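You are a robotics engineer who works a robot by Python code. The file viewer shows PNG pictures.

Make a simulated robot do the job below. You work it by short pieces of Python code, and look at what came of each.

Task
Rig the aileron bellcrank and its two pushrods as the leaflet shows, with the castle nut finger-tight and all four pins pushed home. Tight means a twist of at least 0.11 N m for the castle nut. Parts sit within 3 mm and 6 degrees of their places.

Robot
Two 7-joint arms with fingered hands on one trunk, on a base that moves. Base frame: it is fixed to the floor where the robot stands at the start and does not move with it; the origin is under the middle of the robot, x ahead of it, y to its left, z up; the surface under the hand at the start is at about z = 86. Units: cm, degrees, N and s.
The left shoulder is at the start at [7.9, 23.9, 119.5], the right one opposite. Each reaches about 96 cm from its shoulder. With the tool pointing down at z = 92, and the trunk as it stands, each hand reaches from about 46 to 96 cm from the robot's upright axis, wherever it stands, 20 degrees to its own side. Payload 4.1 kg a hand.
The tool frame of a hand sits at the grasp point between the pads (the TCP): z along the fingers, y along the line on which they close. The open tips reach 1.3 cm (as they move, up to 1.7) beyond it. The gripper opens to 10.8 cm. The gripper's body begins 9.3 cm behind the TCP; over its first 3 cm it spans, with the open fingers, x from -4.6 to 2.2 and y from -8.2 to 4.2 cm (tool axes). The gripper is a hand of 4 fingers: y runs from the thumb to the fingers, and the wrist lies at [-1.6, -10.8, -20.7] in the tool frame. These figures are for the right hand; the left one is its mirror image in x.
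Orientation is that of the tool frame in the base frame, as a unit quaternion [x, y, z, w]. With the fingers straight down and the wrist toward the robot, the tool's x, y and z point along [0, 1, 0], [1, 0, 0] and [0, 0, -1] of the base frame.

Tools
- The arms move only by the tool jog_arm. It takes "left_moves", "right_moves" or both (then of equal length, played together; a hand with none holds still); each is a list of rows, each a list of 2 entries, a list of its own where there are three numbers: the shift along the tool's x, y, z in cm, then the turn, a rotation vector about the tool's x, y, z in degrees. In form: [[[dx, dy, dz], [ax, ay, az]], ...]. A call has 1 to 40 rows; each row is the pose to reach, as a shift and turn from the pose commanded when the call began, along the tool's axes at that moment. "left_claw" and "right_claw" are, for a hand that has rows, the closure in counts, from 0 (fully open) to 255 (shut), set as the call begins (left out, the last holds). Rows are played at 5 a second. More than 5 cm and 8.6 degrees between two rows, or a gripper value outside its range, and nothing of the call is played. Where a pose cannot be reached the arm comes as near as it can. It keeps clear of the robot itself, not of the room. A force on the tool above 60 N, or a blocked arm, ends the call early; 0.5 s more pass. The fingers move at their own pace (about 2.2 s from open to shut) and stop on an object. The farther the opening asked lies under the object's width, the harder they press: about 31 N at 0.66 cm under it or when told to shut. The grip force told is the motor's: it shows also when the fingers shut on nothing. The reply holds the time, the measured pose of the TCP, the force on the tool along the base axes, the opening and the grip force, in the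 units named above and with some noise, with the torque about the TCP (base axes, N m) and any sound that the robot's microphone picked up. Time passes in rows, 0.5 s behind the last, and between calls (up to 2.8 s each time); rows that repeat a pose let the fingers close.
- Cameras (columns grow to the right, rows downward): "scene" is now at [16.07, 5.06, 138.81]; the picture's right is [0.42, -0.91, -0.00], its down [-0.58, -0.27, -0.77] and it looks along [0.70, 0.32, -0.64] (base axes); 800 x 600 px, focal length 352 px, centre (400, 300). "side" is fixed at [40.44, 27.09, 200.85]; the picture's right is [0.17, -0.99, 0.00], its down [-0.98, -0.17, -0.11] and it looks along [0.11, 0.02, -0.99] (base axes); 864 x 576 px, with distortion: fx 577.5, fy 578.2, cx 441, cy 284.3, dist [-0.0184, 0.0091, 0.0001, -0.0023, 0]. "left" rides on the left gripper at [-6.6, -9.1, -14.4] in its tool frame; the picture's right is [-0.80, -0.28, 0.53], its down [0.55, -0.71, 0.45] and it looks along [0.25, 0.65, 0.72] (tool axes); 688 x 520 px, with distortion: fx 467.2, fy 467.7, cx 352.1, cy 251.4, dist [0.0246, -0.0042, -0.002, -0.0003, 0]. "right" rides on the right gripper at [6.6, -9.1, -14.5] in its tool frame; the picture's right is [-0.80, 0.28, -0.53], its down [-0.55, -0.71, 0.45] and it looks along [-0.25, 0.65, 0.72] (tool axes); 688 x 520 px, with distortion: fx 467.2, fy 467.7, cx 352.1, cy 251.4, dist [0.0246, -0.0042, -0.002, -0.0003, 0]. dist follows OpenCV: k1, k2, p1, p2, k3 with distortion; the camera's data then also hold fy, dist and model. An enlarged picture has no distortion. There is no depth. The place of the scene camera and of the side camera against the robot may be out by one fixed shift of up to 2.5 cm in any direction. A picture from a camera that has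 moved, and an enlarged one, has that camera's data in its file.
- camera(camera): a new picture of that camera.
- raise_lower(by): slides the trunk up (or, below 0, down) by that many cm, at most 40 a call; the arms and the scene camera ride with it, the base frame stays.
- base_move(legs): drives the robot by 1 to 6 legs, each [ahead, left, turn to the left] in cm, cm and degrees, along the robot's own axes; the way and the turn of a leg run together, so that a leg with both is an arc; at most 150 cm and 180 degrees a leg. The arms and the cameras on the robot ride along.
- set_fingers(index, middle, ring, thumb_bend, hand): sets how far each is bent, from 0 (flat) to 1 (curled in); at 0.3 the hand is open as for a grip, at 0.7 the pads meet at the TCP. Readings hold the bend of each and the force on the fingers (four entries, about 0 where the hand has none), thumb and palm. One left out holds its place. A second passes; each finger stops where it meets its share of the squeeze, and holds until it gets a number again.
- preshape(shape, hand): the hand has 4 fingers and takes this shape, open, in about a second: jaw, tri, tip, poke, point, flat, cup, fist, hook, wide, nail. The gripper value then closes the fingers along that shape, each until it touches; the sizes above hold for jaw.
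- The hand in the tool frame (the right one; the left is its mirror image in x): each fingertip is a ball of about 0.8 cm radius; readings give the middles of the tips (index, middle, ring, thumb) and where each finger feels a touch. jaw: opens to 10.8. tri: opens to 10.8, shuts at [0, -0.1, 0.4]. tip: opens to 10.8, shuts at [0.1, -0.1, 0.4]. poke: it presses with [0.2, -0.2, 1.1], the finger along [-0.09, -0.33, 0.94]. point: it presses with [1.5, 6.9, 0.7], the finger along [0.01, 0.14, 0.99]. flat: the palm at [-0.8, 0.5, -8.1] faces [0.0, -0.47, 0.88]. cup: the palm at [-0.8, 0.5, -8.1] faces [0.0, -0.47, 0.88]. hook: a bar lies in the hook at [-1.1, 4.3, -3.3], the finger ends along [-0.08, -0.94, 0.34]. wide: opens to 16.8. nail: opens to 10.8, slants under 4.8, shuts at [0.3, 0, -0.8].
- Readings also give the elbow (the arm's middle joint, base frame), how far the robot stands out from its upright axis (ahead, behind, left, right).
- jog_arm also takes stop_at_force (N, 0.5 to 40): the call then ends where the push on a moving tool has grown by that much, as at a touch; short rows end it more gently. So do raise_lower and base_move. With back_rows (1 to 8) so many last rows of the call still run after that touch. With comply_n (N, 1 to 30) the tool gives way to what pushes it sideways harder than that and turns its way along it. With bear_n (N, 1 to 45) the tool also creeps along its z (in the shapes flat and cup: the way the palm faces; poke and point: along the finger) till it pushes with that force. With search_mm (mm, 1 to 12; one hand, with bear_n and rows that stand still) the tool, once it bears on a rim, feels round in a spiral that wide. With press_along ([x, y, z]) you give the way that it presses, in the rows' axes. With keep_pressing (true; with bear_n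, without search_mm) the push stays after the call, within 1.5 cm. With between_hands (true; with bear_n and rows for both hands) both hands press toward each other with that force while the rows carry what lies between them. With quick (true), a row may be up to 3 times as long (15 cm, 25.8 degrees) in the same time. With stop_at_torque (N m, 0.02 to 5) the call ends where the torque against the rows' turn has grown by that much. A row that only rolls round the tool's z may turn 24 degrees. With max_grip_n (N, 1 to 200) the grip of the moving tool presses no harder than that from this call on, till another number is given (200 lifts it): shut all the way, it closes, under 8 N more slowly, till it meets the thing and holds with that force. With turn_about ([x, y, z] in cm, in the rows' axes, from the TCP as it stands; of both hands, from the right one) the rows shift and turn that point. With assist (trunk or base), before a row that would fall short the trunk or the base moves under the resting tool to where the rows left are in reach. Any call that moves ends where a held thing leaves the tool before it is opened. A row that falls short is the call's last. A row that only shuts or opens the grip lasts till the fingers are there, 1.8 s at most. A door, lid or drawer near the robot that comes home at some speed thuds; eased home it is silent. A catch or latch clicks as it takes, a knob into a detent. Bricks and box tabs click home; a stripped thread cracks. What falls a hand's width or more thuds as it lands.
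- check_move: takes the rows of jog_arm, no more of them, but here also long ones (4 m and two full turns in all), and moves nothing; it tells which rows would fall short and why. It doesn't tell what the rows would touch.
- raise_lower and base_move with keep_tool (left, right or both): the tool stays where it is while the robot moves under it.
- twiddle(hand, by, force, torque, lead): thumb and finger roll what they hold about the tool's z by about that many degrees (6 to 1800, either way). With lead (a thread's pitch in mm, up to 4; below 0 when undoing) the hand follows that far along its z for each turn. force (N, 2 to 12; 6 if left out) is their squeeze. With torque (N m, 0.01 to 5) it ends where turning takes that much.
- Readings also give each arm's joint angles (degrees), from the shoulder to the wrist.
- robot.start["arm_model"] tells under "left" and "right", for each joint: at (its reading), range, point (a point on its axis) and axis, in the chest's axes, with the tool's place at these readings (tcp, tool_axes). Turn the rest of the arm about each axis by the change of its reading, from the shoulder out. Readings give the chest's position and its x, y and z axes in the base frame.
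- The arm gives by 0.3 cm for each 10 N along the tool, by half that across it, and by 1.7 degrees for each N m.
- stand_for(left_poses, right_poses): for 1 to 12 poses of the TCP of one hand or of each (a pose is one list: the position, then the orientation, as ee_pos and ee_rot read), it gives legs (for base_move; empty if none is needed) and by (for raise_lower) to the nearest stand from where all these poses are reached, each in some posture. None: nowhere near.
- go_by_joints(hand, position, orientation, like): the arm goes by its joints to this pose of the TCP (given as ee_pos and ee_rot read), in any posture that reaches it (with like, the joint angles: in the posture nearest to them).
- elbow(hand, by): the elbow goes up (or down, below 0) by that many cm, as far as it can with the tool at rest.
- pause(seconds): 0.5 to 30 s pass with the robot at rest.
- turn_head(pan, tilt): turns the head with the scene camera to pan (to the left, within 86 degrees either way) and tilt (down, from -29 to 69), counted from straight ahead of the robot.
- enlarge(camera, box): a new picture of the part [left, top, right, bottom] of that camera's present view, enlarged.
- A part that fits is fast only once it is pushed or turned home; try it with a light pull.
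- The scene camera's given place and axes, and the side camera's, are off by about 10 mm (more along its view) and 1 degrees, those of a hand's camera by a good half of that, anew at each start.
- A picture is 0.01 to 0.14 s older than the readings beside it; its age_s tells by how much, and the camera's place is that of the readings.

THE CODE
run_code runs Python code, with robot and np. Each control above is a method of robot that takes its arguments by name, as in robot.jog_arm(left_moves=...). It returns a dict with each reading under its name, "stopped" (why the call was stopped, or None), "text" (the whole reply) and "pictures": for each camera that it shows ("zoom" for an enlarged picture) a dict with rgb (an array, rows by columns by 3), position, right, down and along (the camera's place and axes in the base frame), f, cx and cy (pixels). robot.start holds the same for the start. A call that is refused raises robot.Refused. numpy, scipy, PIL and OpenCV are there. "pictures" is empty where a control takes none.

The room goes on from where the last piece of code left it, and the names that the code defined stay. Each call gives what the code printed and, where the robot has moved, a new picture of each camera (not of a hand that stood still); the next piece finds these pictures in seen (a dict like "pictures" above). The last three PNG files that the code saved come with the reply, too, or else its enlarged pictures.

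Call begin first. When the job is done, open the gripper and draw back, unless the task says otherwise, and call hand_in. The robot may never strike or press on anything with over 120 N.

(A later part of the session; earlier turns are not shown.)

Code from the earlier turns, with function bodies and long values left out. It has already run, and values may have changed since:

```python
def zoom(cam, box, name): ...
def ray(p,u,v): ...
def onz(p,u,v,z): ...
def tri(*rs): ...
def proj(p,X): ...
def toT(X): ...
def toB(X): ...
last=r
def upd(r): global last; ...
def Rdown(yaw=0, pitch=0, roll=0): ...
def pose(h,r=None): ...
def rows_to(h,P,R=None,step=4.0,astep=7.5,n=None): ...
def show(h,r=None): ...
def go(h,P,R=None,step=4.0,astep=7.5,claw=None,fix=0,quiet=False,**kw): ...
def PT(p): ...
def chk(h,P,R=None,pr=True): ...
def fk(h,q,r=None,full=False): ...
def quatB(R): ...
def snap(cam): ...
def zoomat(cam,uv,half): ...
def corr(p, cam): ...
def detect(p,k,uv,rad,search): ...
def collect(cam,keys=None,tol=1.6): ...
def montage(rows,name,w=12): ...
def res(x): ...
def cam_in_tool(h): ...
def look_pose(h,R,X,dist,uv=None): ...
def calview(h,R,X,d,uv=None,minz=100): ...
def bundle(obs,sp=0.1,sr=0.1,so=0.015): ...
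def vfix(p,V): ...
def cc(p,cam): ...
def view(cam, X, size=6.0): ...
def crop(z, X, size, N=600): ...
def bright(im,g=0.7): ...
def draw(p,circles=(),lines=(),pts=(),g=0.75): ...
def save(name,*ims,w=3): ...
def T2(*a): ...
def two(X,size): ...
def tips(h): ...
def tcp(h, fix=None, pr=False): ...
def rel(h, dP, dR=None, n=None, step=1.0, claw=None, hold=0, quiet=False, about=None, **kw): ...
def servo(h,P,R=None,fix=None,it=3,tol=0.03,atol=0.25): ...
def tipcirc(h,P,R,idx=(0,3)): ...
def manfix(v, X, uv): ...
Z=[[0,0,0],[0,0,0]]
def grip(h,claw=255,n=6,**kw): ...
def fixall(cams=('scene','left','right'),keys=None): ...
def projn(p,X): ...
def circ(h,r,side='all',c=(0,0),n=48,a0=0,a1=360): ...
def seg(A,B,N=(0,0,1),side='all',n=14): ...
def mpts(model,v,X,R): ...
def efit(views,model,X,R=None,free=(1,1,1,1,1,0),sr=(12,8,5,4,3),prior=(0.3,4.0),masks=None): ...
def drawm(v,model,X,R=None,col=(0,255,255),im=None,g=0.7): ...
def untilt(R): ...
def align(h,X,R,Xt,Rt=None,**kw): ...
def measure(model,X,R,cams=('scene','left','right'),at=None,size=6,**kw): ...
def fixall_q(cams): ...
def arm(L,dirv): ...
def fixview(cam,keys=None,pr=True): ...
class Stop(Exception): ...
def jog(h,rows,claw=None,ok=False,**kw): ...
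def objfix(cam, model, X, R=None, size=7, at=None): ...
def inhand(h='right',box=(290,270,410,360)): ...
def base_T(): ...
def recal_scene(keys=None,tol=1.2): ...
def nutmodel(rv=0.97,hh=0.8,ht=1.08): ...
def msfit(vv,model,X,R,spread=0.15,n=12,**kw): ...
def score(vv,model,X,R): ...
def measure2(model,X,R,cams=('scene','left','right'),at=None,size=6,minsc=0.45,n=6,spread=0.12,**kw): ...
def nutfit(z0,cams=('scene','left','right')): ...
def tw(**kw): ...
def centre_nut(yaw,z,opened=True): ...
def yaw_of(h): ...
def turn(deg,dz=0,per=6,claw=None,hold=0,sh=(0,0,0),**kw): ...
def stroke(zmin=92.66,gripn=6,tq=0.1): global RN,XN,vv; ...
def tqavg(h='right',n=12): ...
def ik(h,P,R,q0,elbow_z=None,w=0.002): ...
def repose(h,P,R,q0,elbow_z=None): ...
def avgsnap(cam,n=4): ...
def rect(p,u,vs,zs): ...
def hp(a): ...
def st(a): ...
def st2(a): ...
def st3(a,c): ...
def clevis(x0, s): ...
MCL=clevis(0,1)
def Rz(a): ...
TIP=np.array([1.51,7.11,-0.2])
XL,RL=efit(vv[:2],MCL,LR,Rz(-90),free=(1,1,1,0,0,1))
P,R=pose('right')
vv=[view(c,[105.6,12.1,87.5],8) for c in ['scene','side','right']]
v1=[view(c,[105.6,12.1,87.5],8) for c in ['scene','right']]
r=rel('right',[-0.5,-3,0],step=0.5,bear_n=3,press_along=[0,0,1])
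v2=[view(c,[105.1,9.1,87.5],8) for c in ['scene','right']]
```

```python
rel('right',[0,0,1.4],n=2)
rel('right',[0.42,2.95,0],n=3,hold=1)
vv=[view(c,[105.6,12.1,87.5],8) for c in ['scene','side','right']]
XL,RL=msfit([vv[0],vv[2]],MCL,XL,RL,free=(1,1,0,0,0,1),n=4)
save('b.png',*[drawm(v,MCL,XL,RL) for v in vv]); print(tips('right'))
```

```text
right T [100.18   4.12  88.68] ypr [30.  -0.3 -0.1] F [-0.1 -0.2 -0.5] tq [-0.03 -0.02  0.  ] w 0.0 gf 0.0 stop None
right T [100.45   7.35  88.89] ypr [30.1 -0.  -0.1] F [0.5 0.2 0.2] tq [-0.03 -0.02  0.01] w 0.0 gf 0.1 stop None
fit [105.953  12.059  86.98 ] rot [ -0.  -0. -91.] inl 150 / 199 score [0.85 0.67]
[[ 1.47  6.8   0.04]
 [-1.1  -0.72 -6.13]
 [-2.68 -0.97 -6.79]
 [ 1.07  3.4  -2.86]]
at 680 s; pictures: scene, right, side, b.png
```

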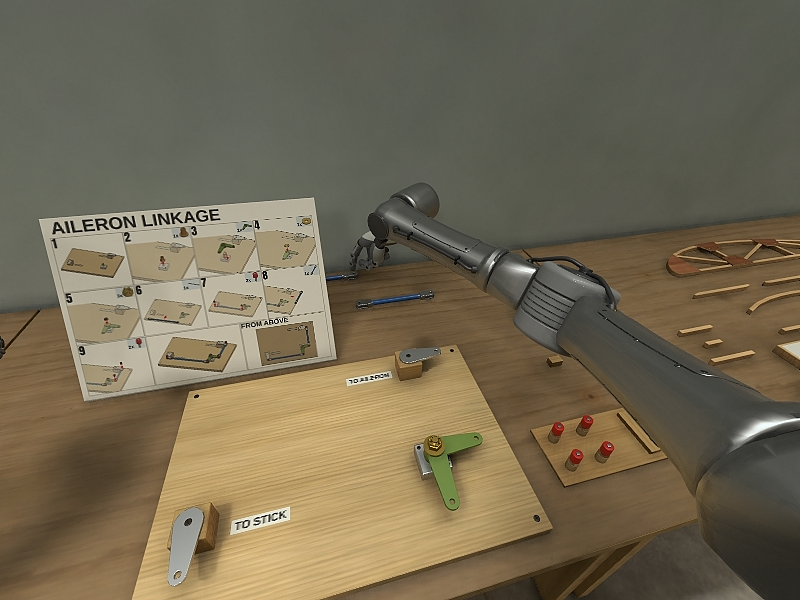

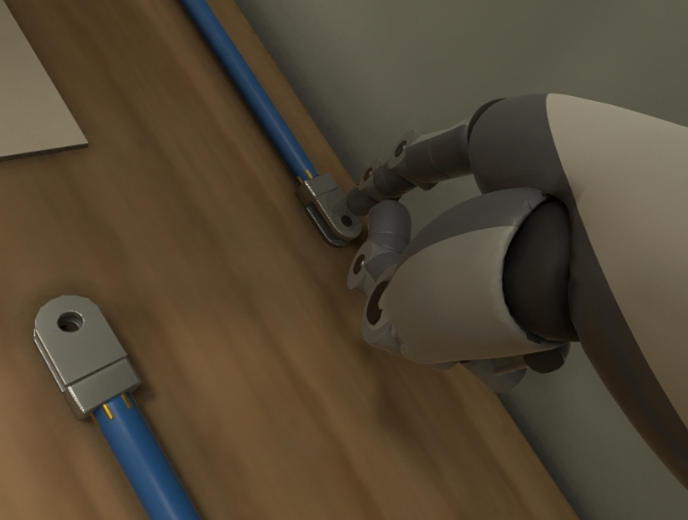

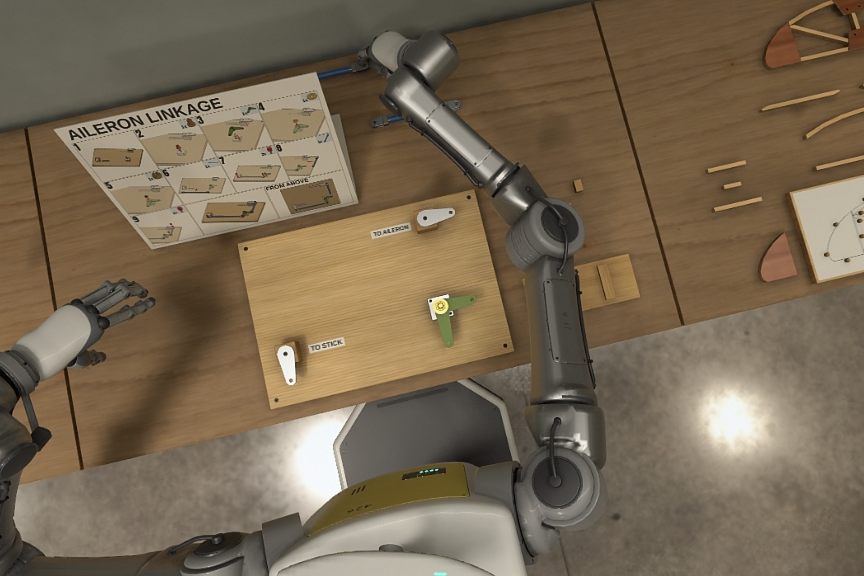

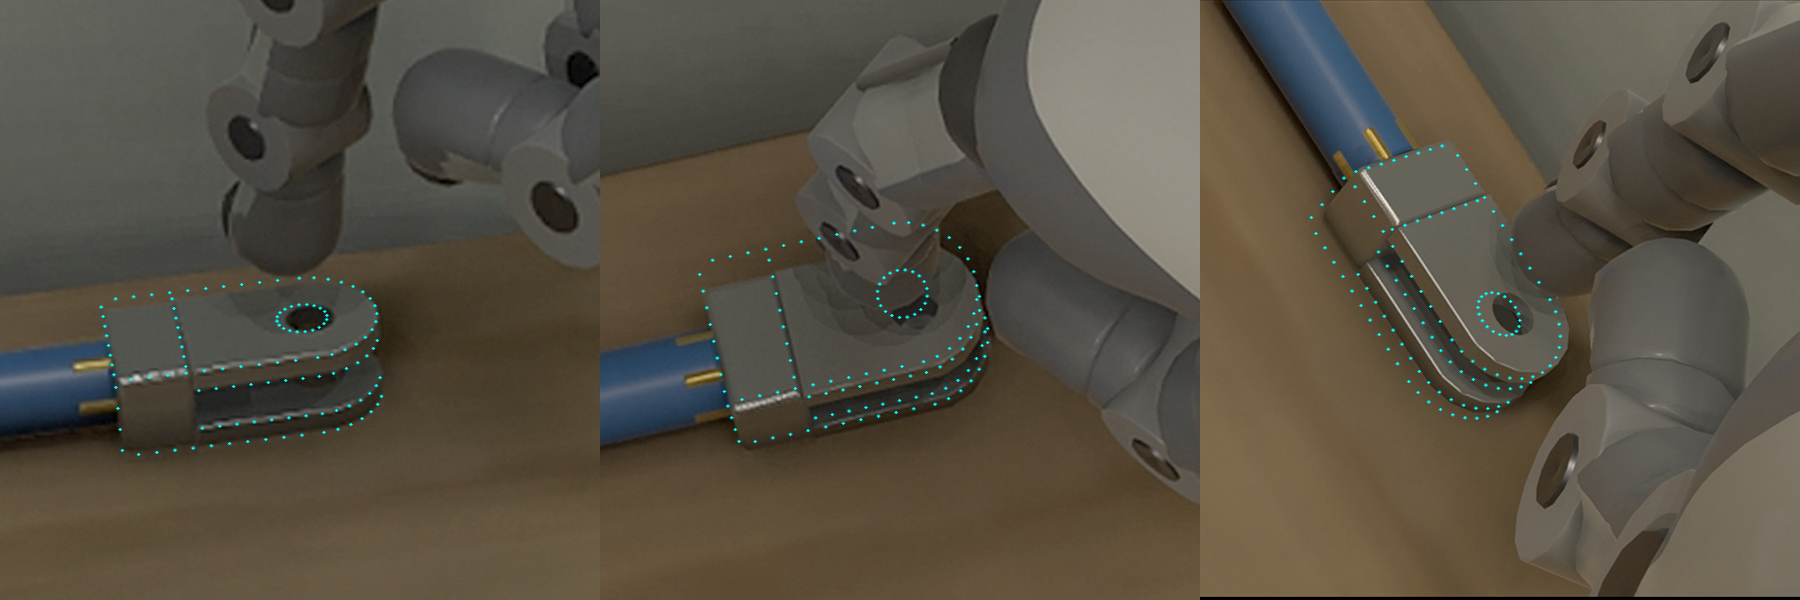

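```python
rel('right',[0.12,-0.12,-0.8],n=2)
r=jog('right',[Z]*8,bear_n=6,press_along=[0,0,1],keep_pressing=True); show('right'); print(r['right_finger forces'],tips('right')[0])
v1=[view(c,[105.6,12.1,87.5],8) for c in ['scene','right']]
r=rel('right',[-0.15,-0.8,0],n=10,bear_n=6,press_along=[0,0,1],keep_pressing=True); print(r['right_finger forces'],tips('right')[0])
v2=[view(c,[105.6,12.1,87.5],8) for c in ['scene','right']]
save('b.png',*v1,*v2,w=2)
```

```text
right T [100.81   7.27  87.96] ypr [30.1 -0.2 -0.2] F [ 0.5 -1.   0.7] tq [-0.03 -0.03  0.02] w 0.0 gf 0.0 stop None
right T [100.71   7.28  87.62] ypr [30.1 -1.  -0. ] F [-1.  -0.7  4.2] tq [ 0.33 -0.32  0.02] w 0.0 gf 0.1 stop None
[6.2, 0.1, 0.1, 0.0, 0.1, 0.0] [1.47 6.8  0.04]
right T [100.7    6.51  87.44] ypr [30.1 -1.2  0.1] F [0.7 2.  5.7] tq [ 0.28 -0.34  0.08] w 0.0 gf 0.1 stop None
[5.5, 0.0, 0.0, 0.0, 0.0, 0.0] [ 1.45  6.9  -0.01]
at 685 s; pictures: scene, right, side, b.png
```

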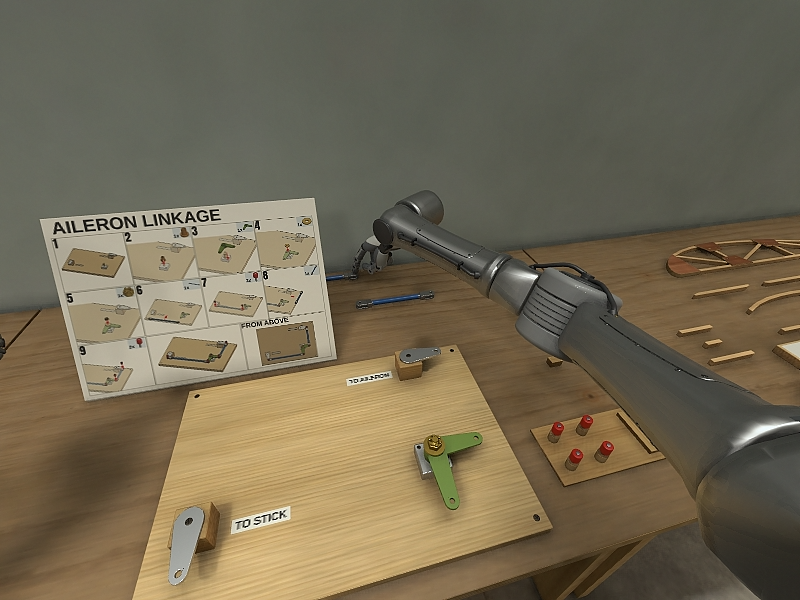

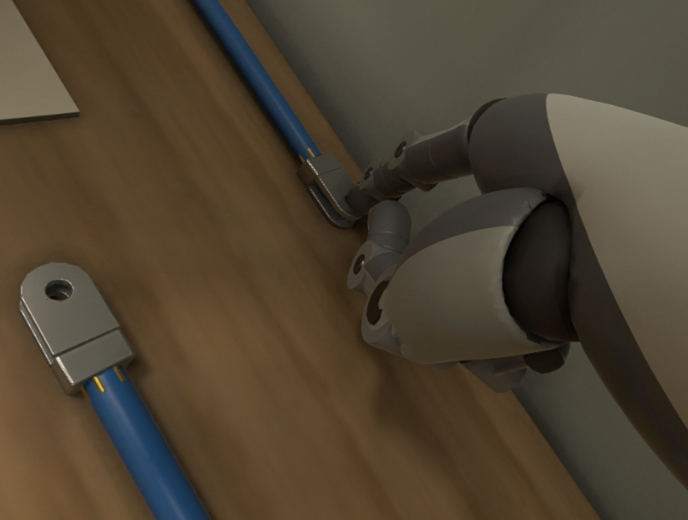

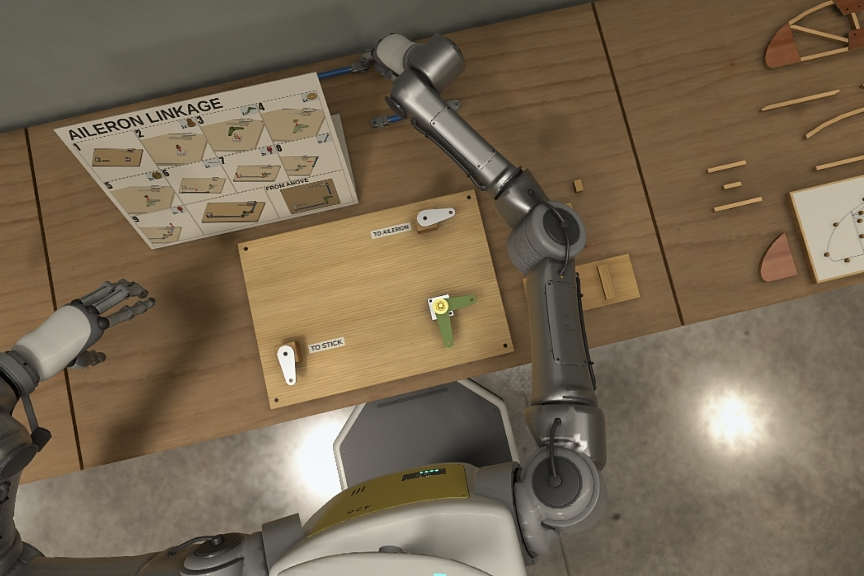

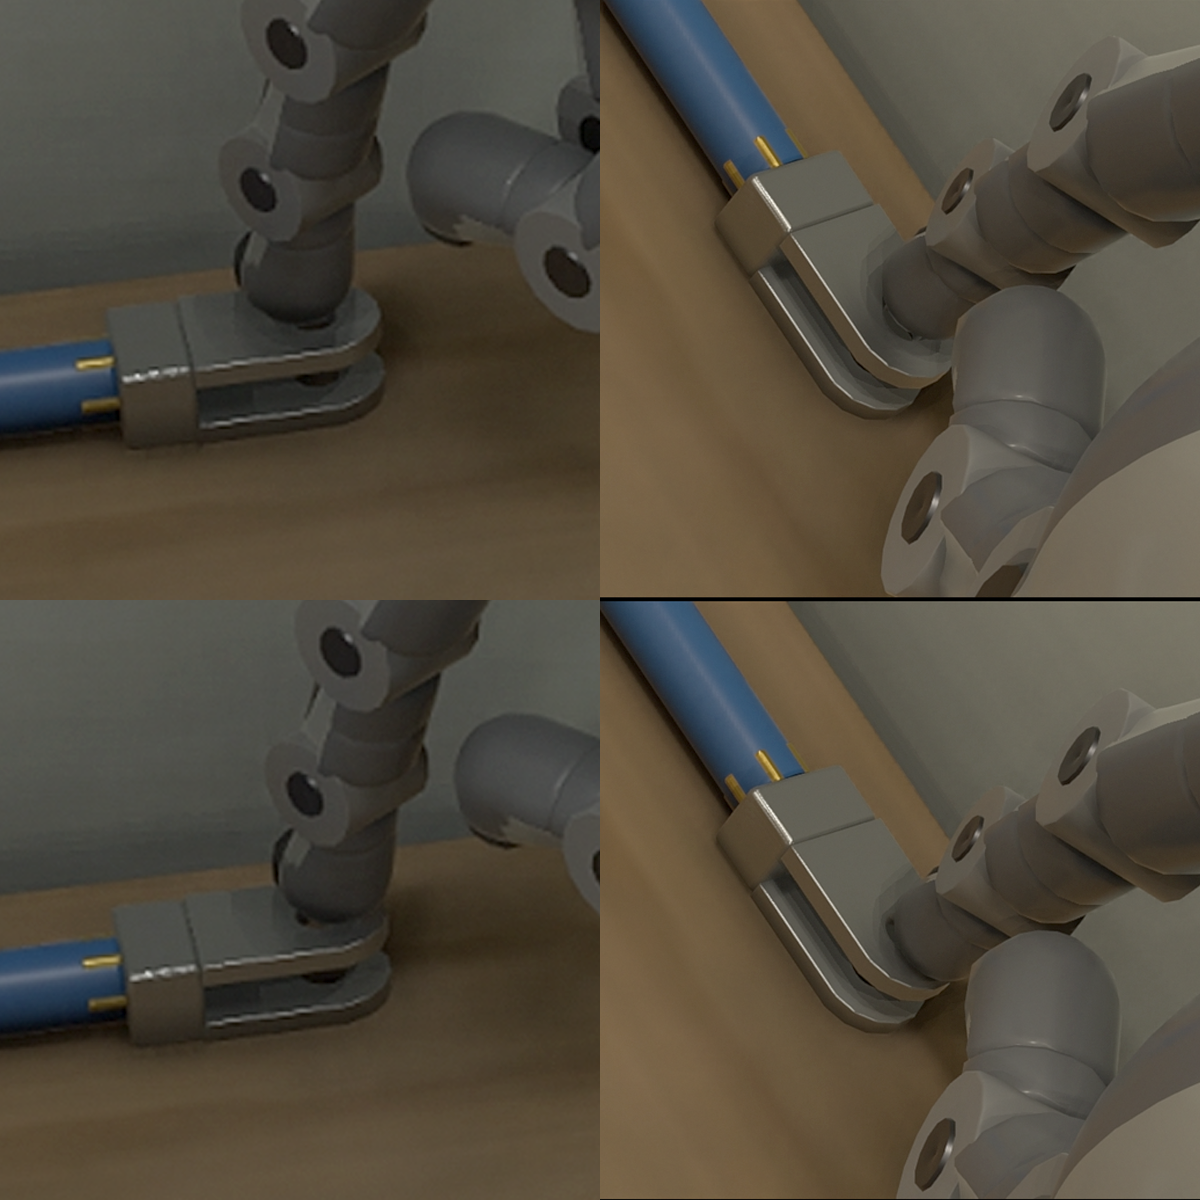

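```python
rel('right',[0,0,1.8],n=3)
BALL=np.array([1.7,7.05,0.0])
Rp=Rdown(30,8)
print(Rp@np.array([0,0,1]))
tb=np.array([107.55,15.9,89.3])
chk('right',np.array([107.55,15.9,86.9])-Rp@BALL,Rp)
```

```text
right T [100.53   6.31  88.92] ypr [30.  -0.3 -0. ] F [-0.2  0.4 -0.1] tq [0.04 0.02 0.02] w 10.37 gf 0.0 stop None
[-0.121 -0.07  -0.99 ]
right hand would fall short: row 1 (row 1: the arm is stretched; short by 0.9 cm and 1.0 degrees; no clear posture reaches the last pose from here; it does with the base 10.0 cm ahead and 0.0 to the left; it does with the tool turned by [24.0, -18.0, 0.0] degrees about the base axes; with assist the robot looks for a place from which the rows are in reach)
right fingertips at the last pose, as now bent (base frame): [[92.3, 57.1, 87.0], [90.5, 50.3, 94.1], [91.7, 49.2, 94.8], [90.9, 54.6, 90.4]]
at 686 s; pictures: scene, right, side
```

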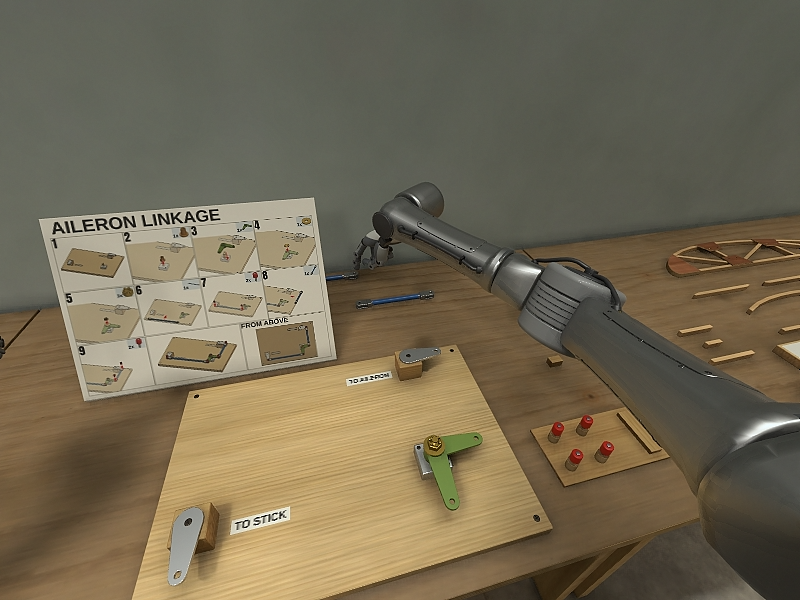

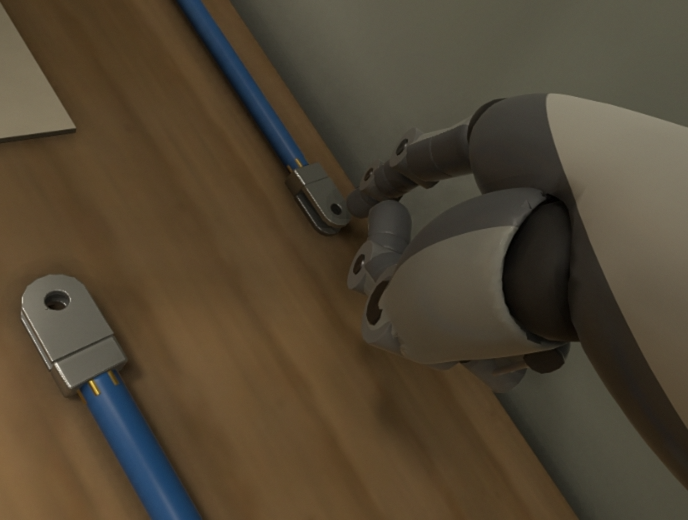

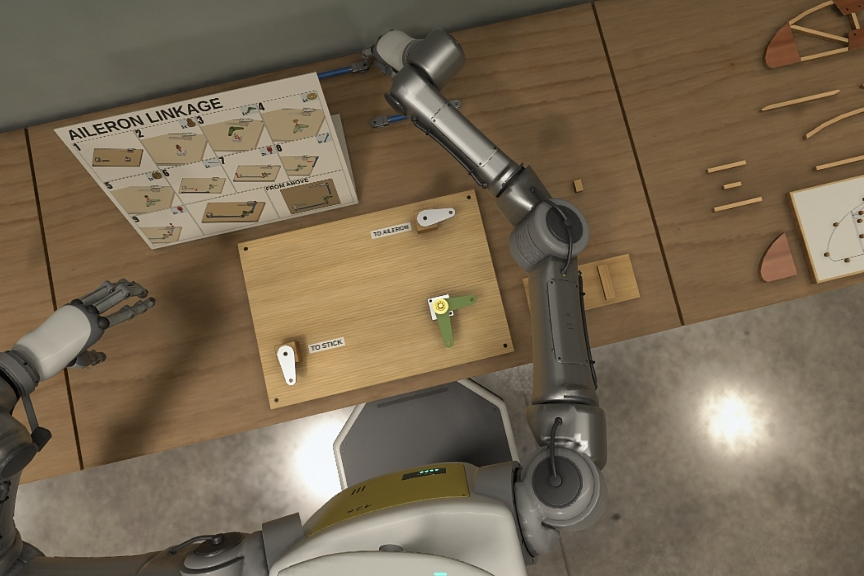

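```python
Rp=Rdown(30,-8)
r=chk('right',np.array([107.55,15.9,86.9])-Rp@BALL,Rp)
if 'short' not in r['text']:
    go('right',tb-Rp@BALL,Rp,step=1.0,astep=2)
    vv=[view(c,[106.5,14.5,87.5],10) for c in ['scene','side','right']]
    P,R=pose('right'); print(P+R@BALL)
    save('b.png',*[draw(v,pts=[P+R@BALL]) for v in vv])
```

```text
every row is in reach
right fingertips at the last pose, as now bent (base frame): [[92.3, 57.1, 86.9], [89.5, 48.9, 91.9], [90.6, 47.7, 92.6], [90.4, 53.9, 89.3]]
right T [102.45  10.96  88.31] ypr [30.1 -8.   0.2] F [-0.8  0.6  0.4] tq [-0.02  0.01  0.02] w 10.37 gf 0.0 stop None
[107.64   15.932  89.299]
at 687 s; pictures: scene, right, side, b.png
```

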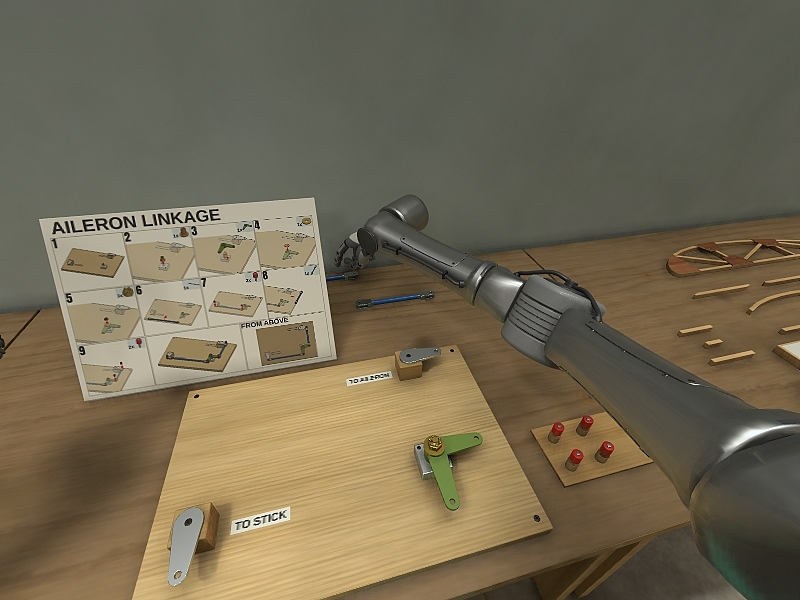

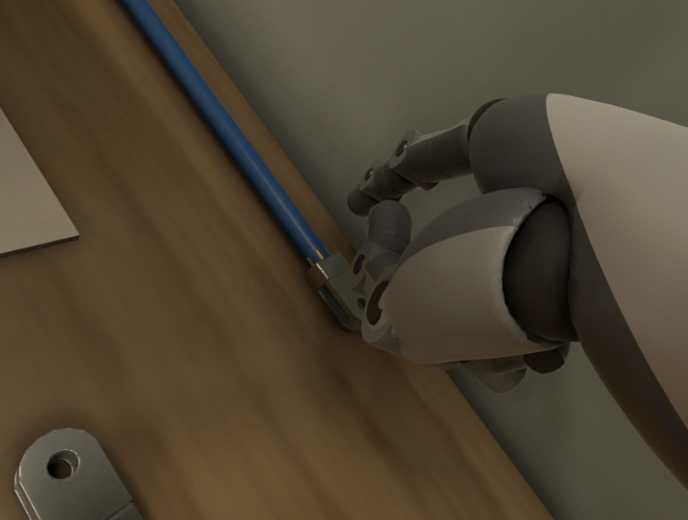

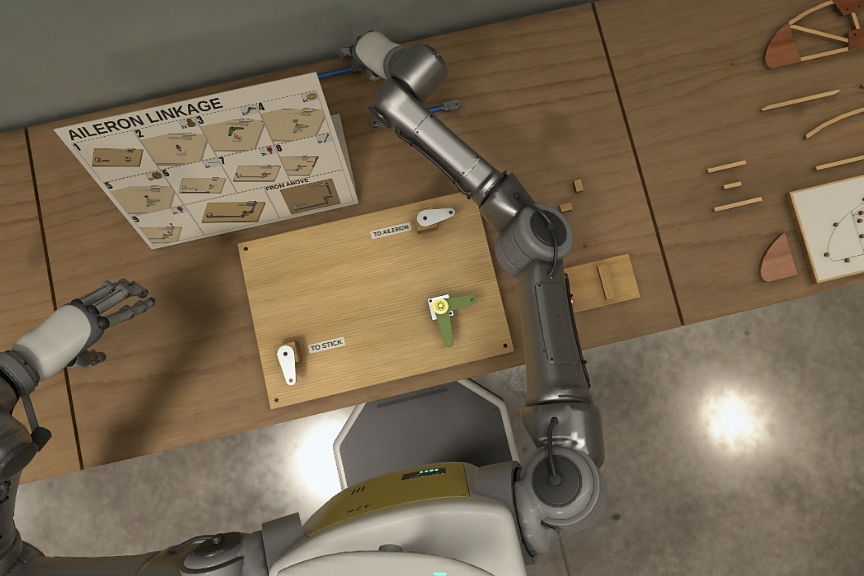

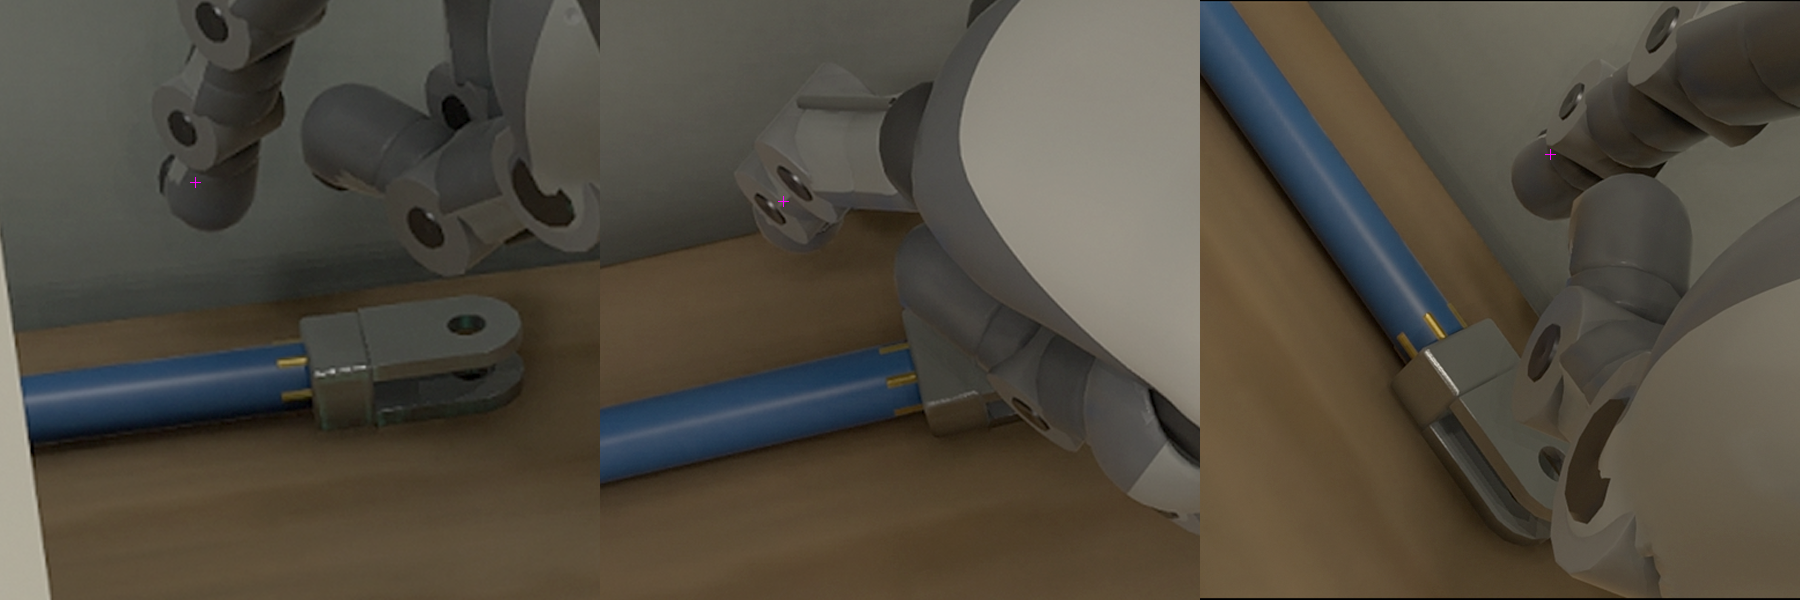

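```python
B=T2(vv[0],(210,188),vv[2],(356,178))
T2(vv[0],(425,227),vv[2],(344,353))
T2(vv[0],(425,227),vv[1],(428,413))
T2(vv[0],(545,195),vv[2],(400,455))
print(R.T@(B-P))
```

```text
[107.987  15.685  88.907] [0.045 0.045]
[102.284  12.673  91.182] [0.073 0.073]
[102.087  12.741  91.378] [0.006 0.006]
[99.445 11.114 93.31 ] [0.027 0.027]
[1.311 7.171 0.412]
at 687 s; pictures: none, as the robot has not moved
```

```python
r=rel('right',[-0.3,0,-2.6],step=0.3,stop_at_force=2)
print(r['right_finger forces'])
if r['stopped']: rel('right',[0,0,0.2],n=1)
v1=[view(c,[106.5,14.5,87.5],10) for c in ['scene','right']]
r=rel('right',[-0.7,0,0],step=0.25)
r=rel('right',[-1.8,-2.4,0],step=0.3)
v2=[view(c,[104.5,12.5,87.5],10) for c in ['scene','right']]
save('b.png',*v1,*v2,w=2)
```

```text
right T [102.1   10.92  85.72] ypr [30.  -8.2  0.2] F [-0.4 -0.   0.4] tq [ 0.05 -0.04  0.02] w 0.0 gf 0.1 stop None
[0.2, 0.0, 0.1, 0.0, 0.0, 0.0]
right T [101.43  10.87  85.73] ypr [30.1 -8.2  0.2] F [ 0.5 -0.9 -0.2] tq [ 0.01 -0.05 -0.02] w 0.0 gf 0.1 stop None
right T [99.64  8.54 85.82] ypr [30.1 -8.   0.2] F [-0.2 -0.   0.5] tq [-0.02 -0.01 -0.01] w 0.0 gf 0.1 stop None
at 693 s; pictures: scene, right, side, b.png
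```

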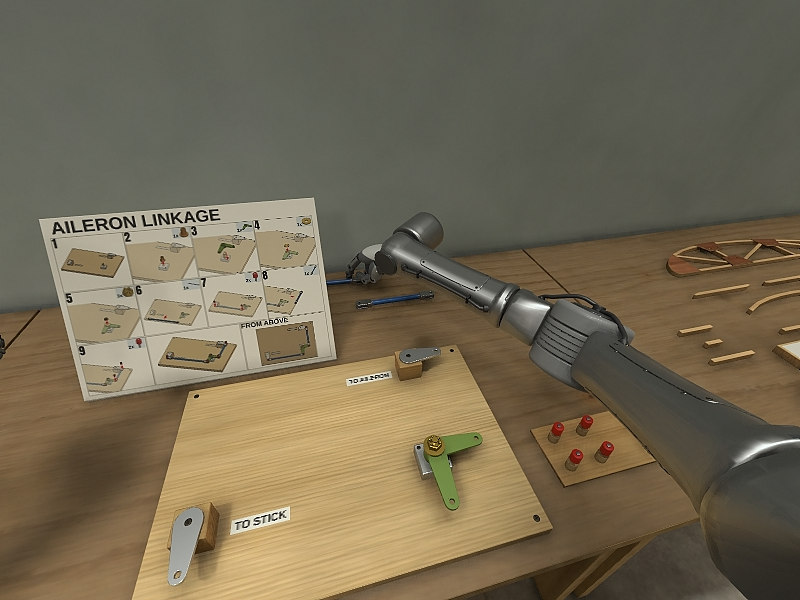

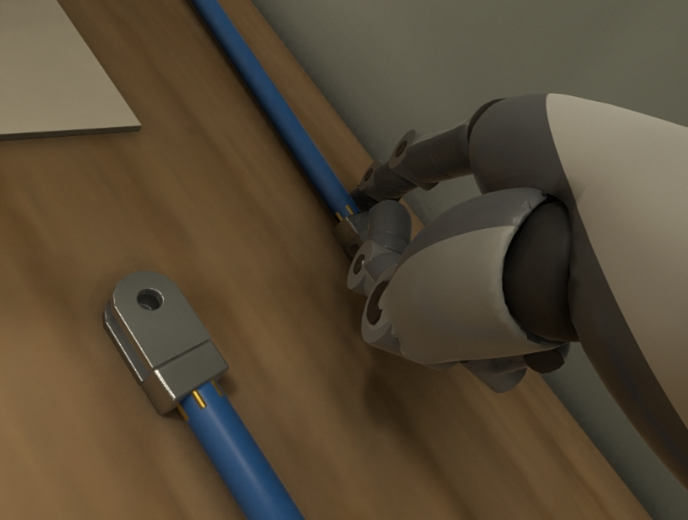

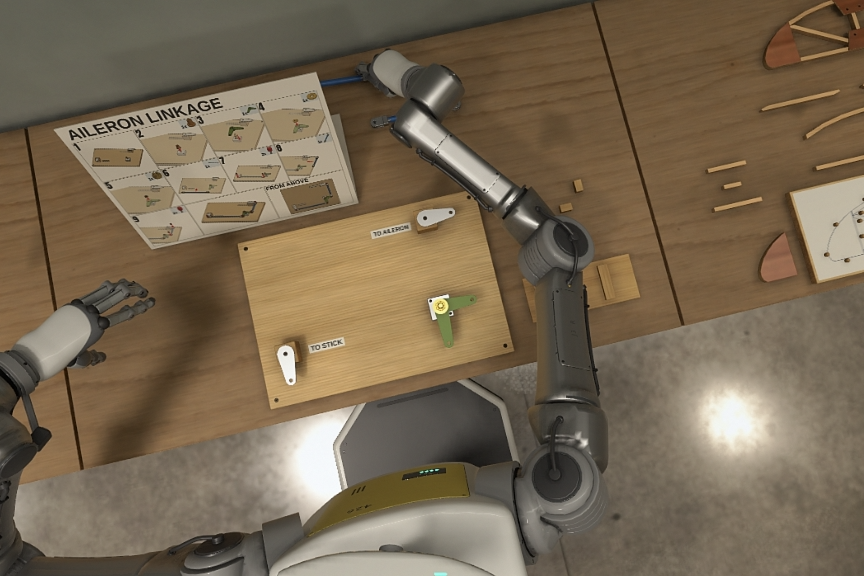

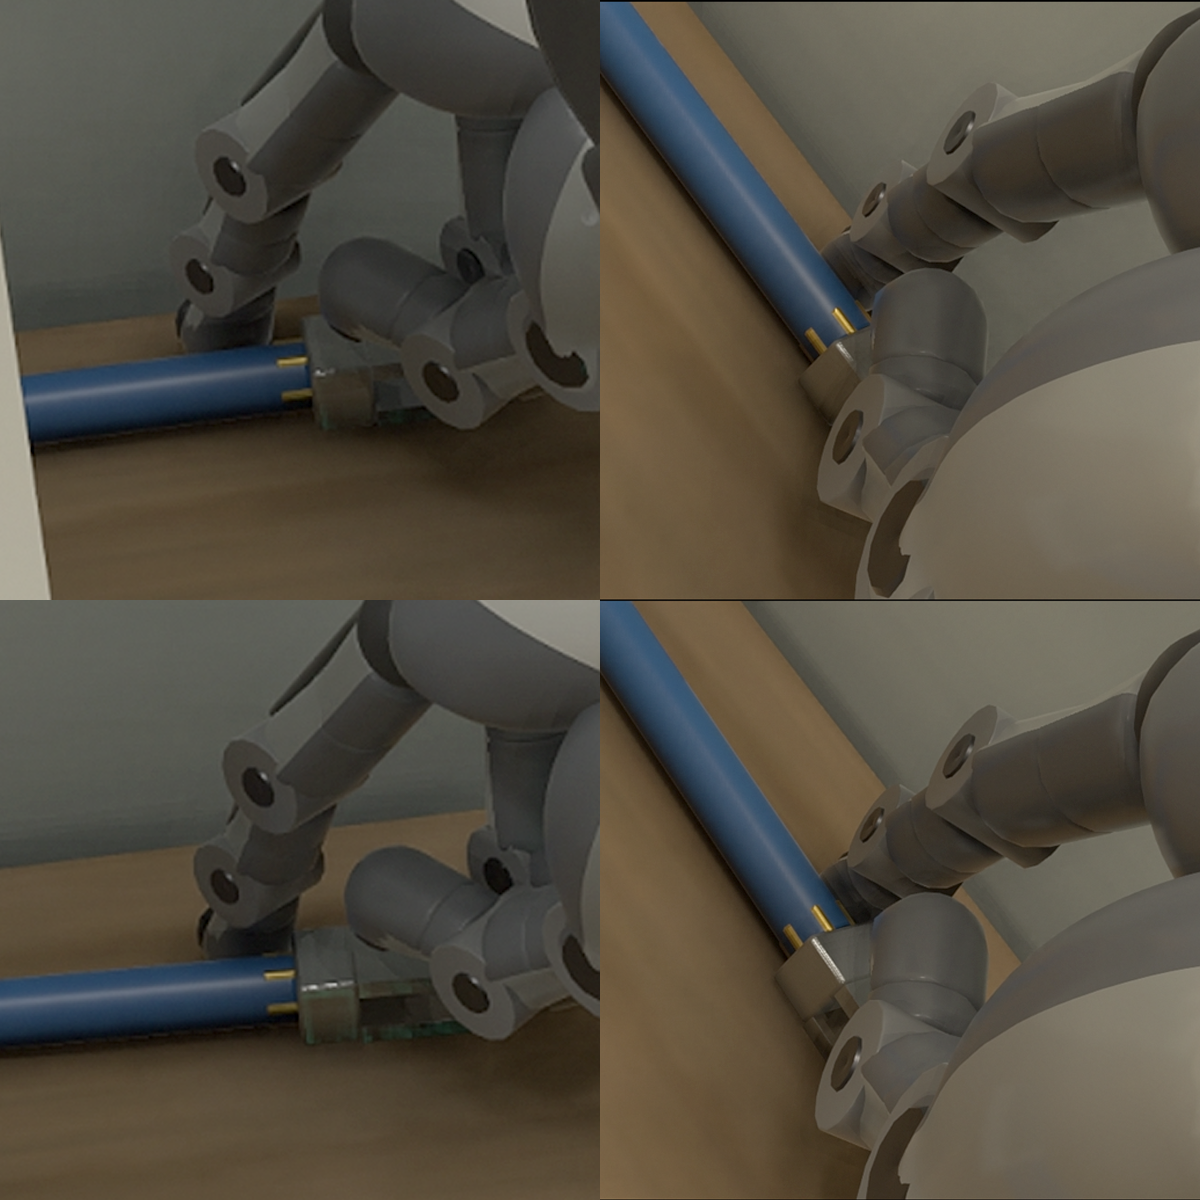

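```python
r=rel('right',[-1.7,-7,0],step=0.35)
P,R=pose('right'); B=P+R@BALL
v2=[view(c,B+[-1.5,-1,0.3],10) for c in ['scene','right']]
save('b.png',*v2,w=2)
```

```text
right T [97.84  1.65 85.92] ypr [30.1 -8.   0.2] F [ 0.4 -0.1 -0.4] tq [0.02 0.   0.02] w 10.36 gf 0.0 stop None
at 698 s; pictures: scene, right, side, b.png
```

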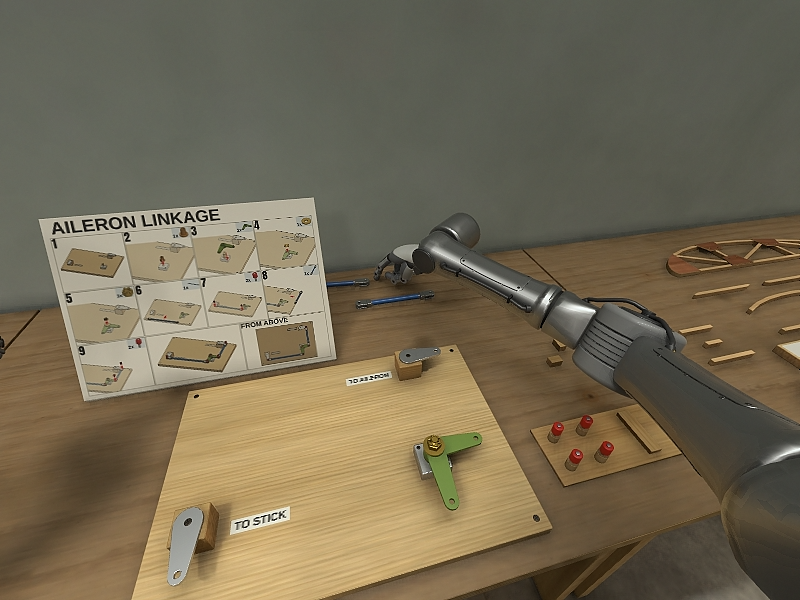

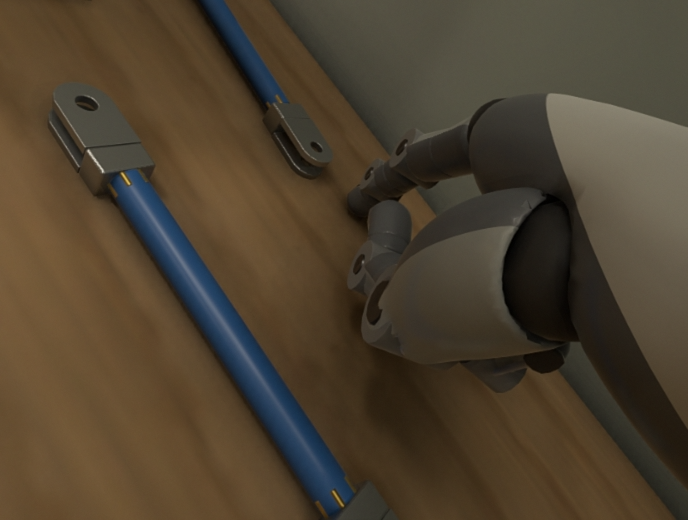

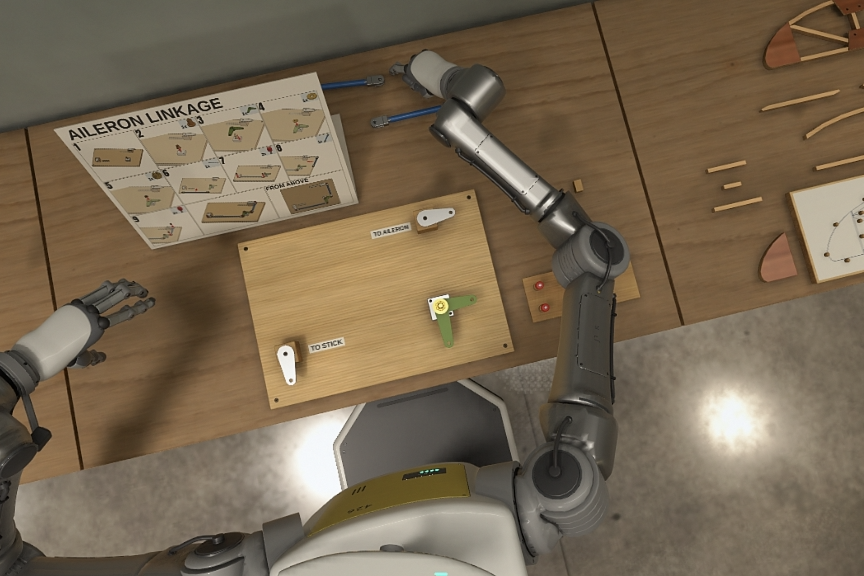

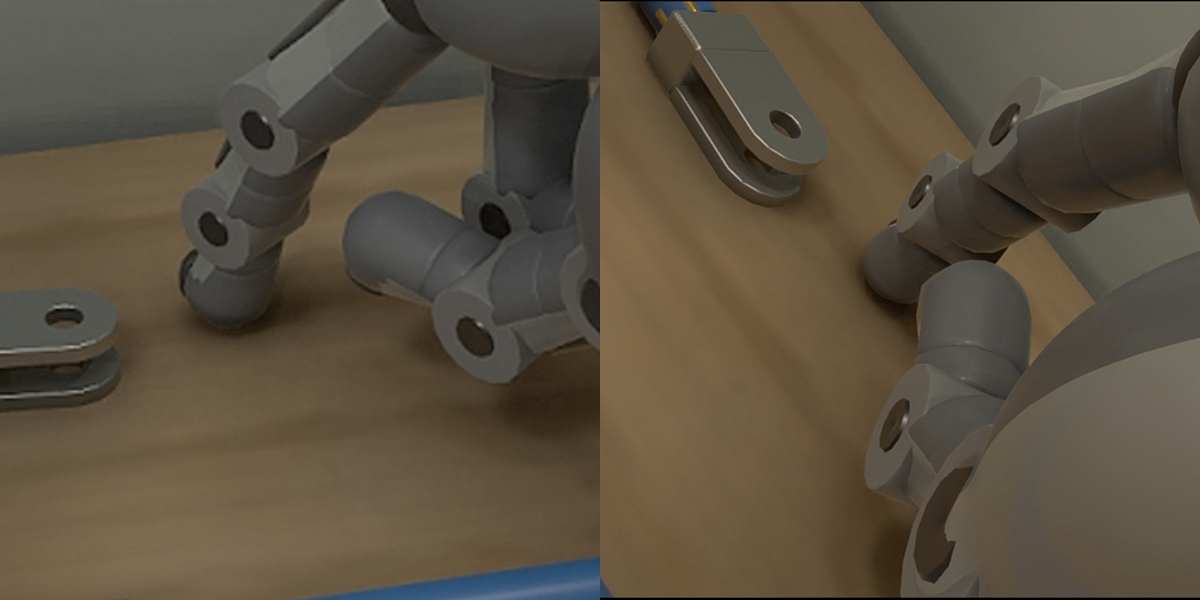

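```python
rel('right',[-1,0,5],step=1.5)
vv=[view(c,[101.8,10.5,87.2],10) for c in ['scene','side','right']]
save('b.png',*vv)
```

```text
right T [96.78  1.62 90.96] ypr [30.1 -8.   0.2] F [-0.9 -0.5  0.6] tq [-0.02 -0.02  0.02] w 10.36 gf 0.1 stop None
at 699 s; pictures: scene, right, side, b.png
```

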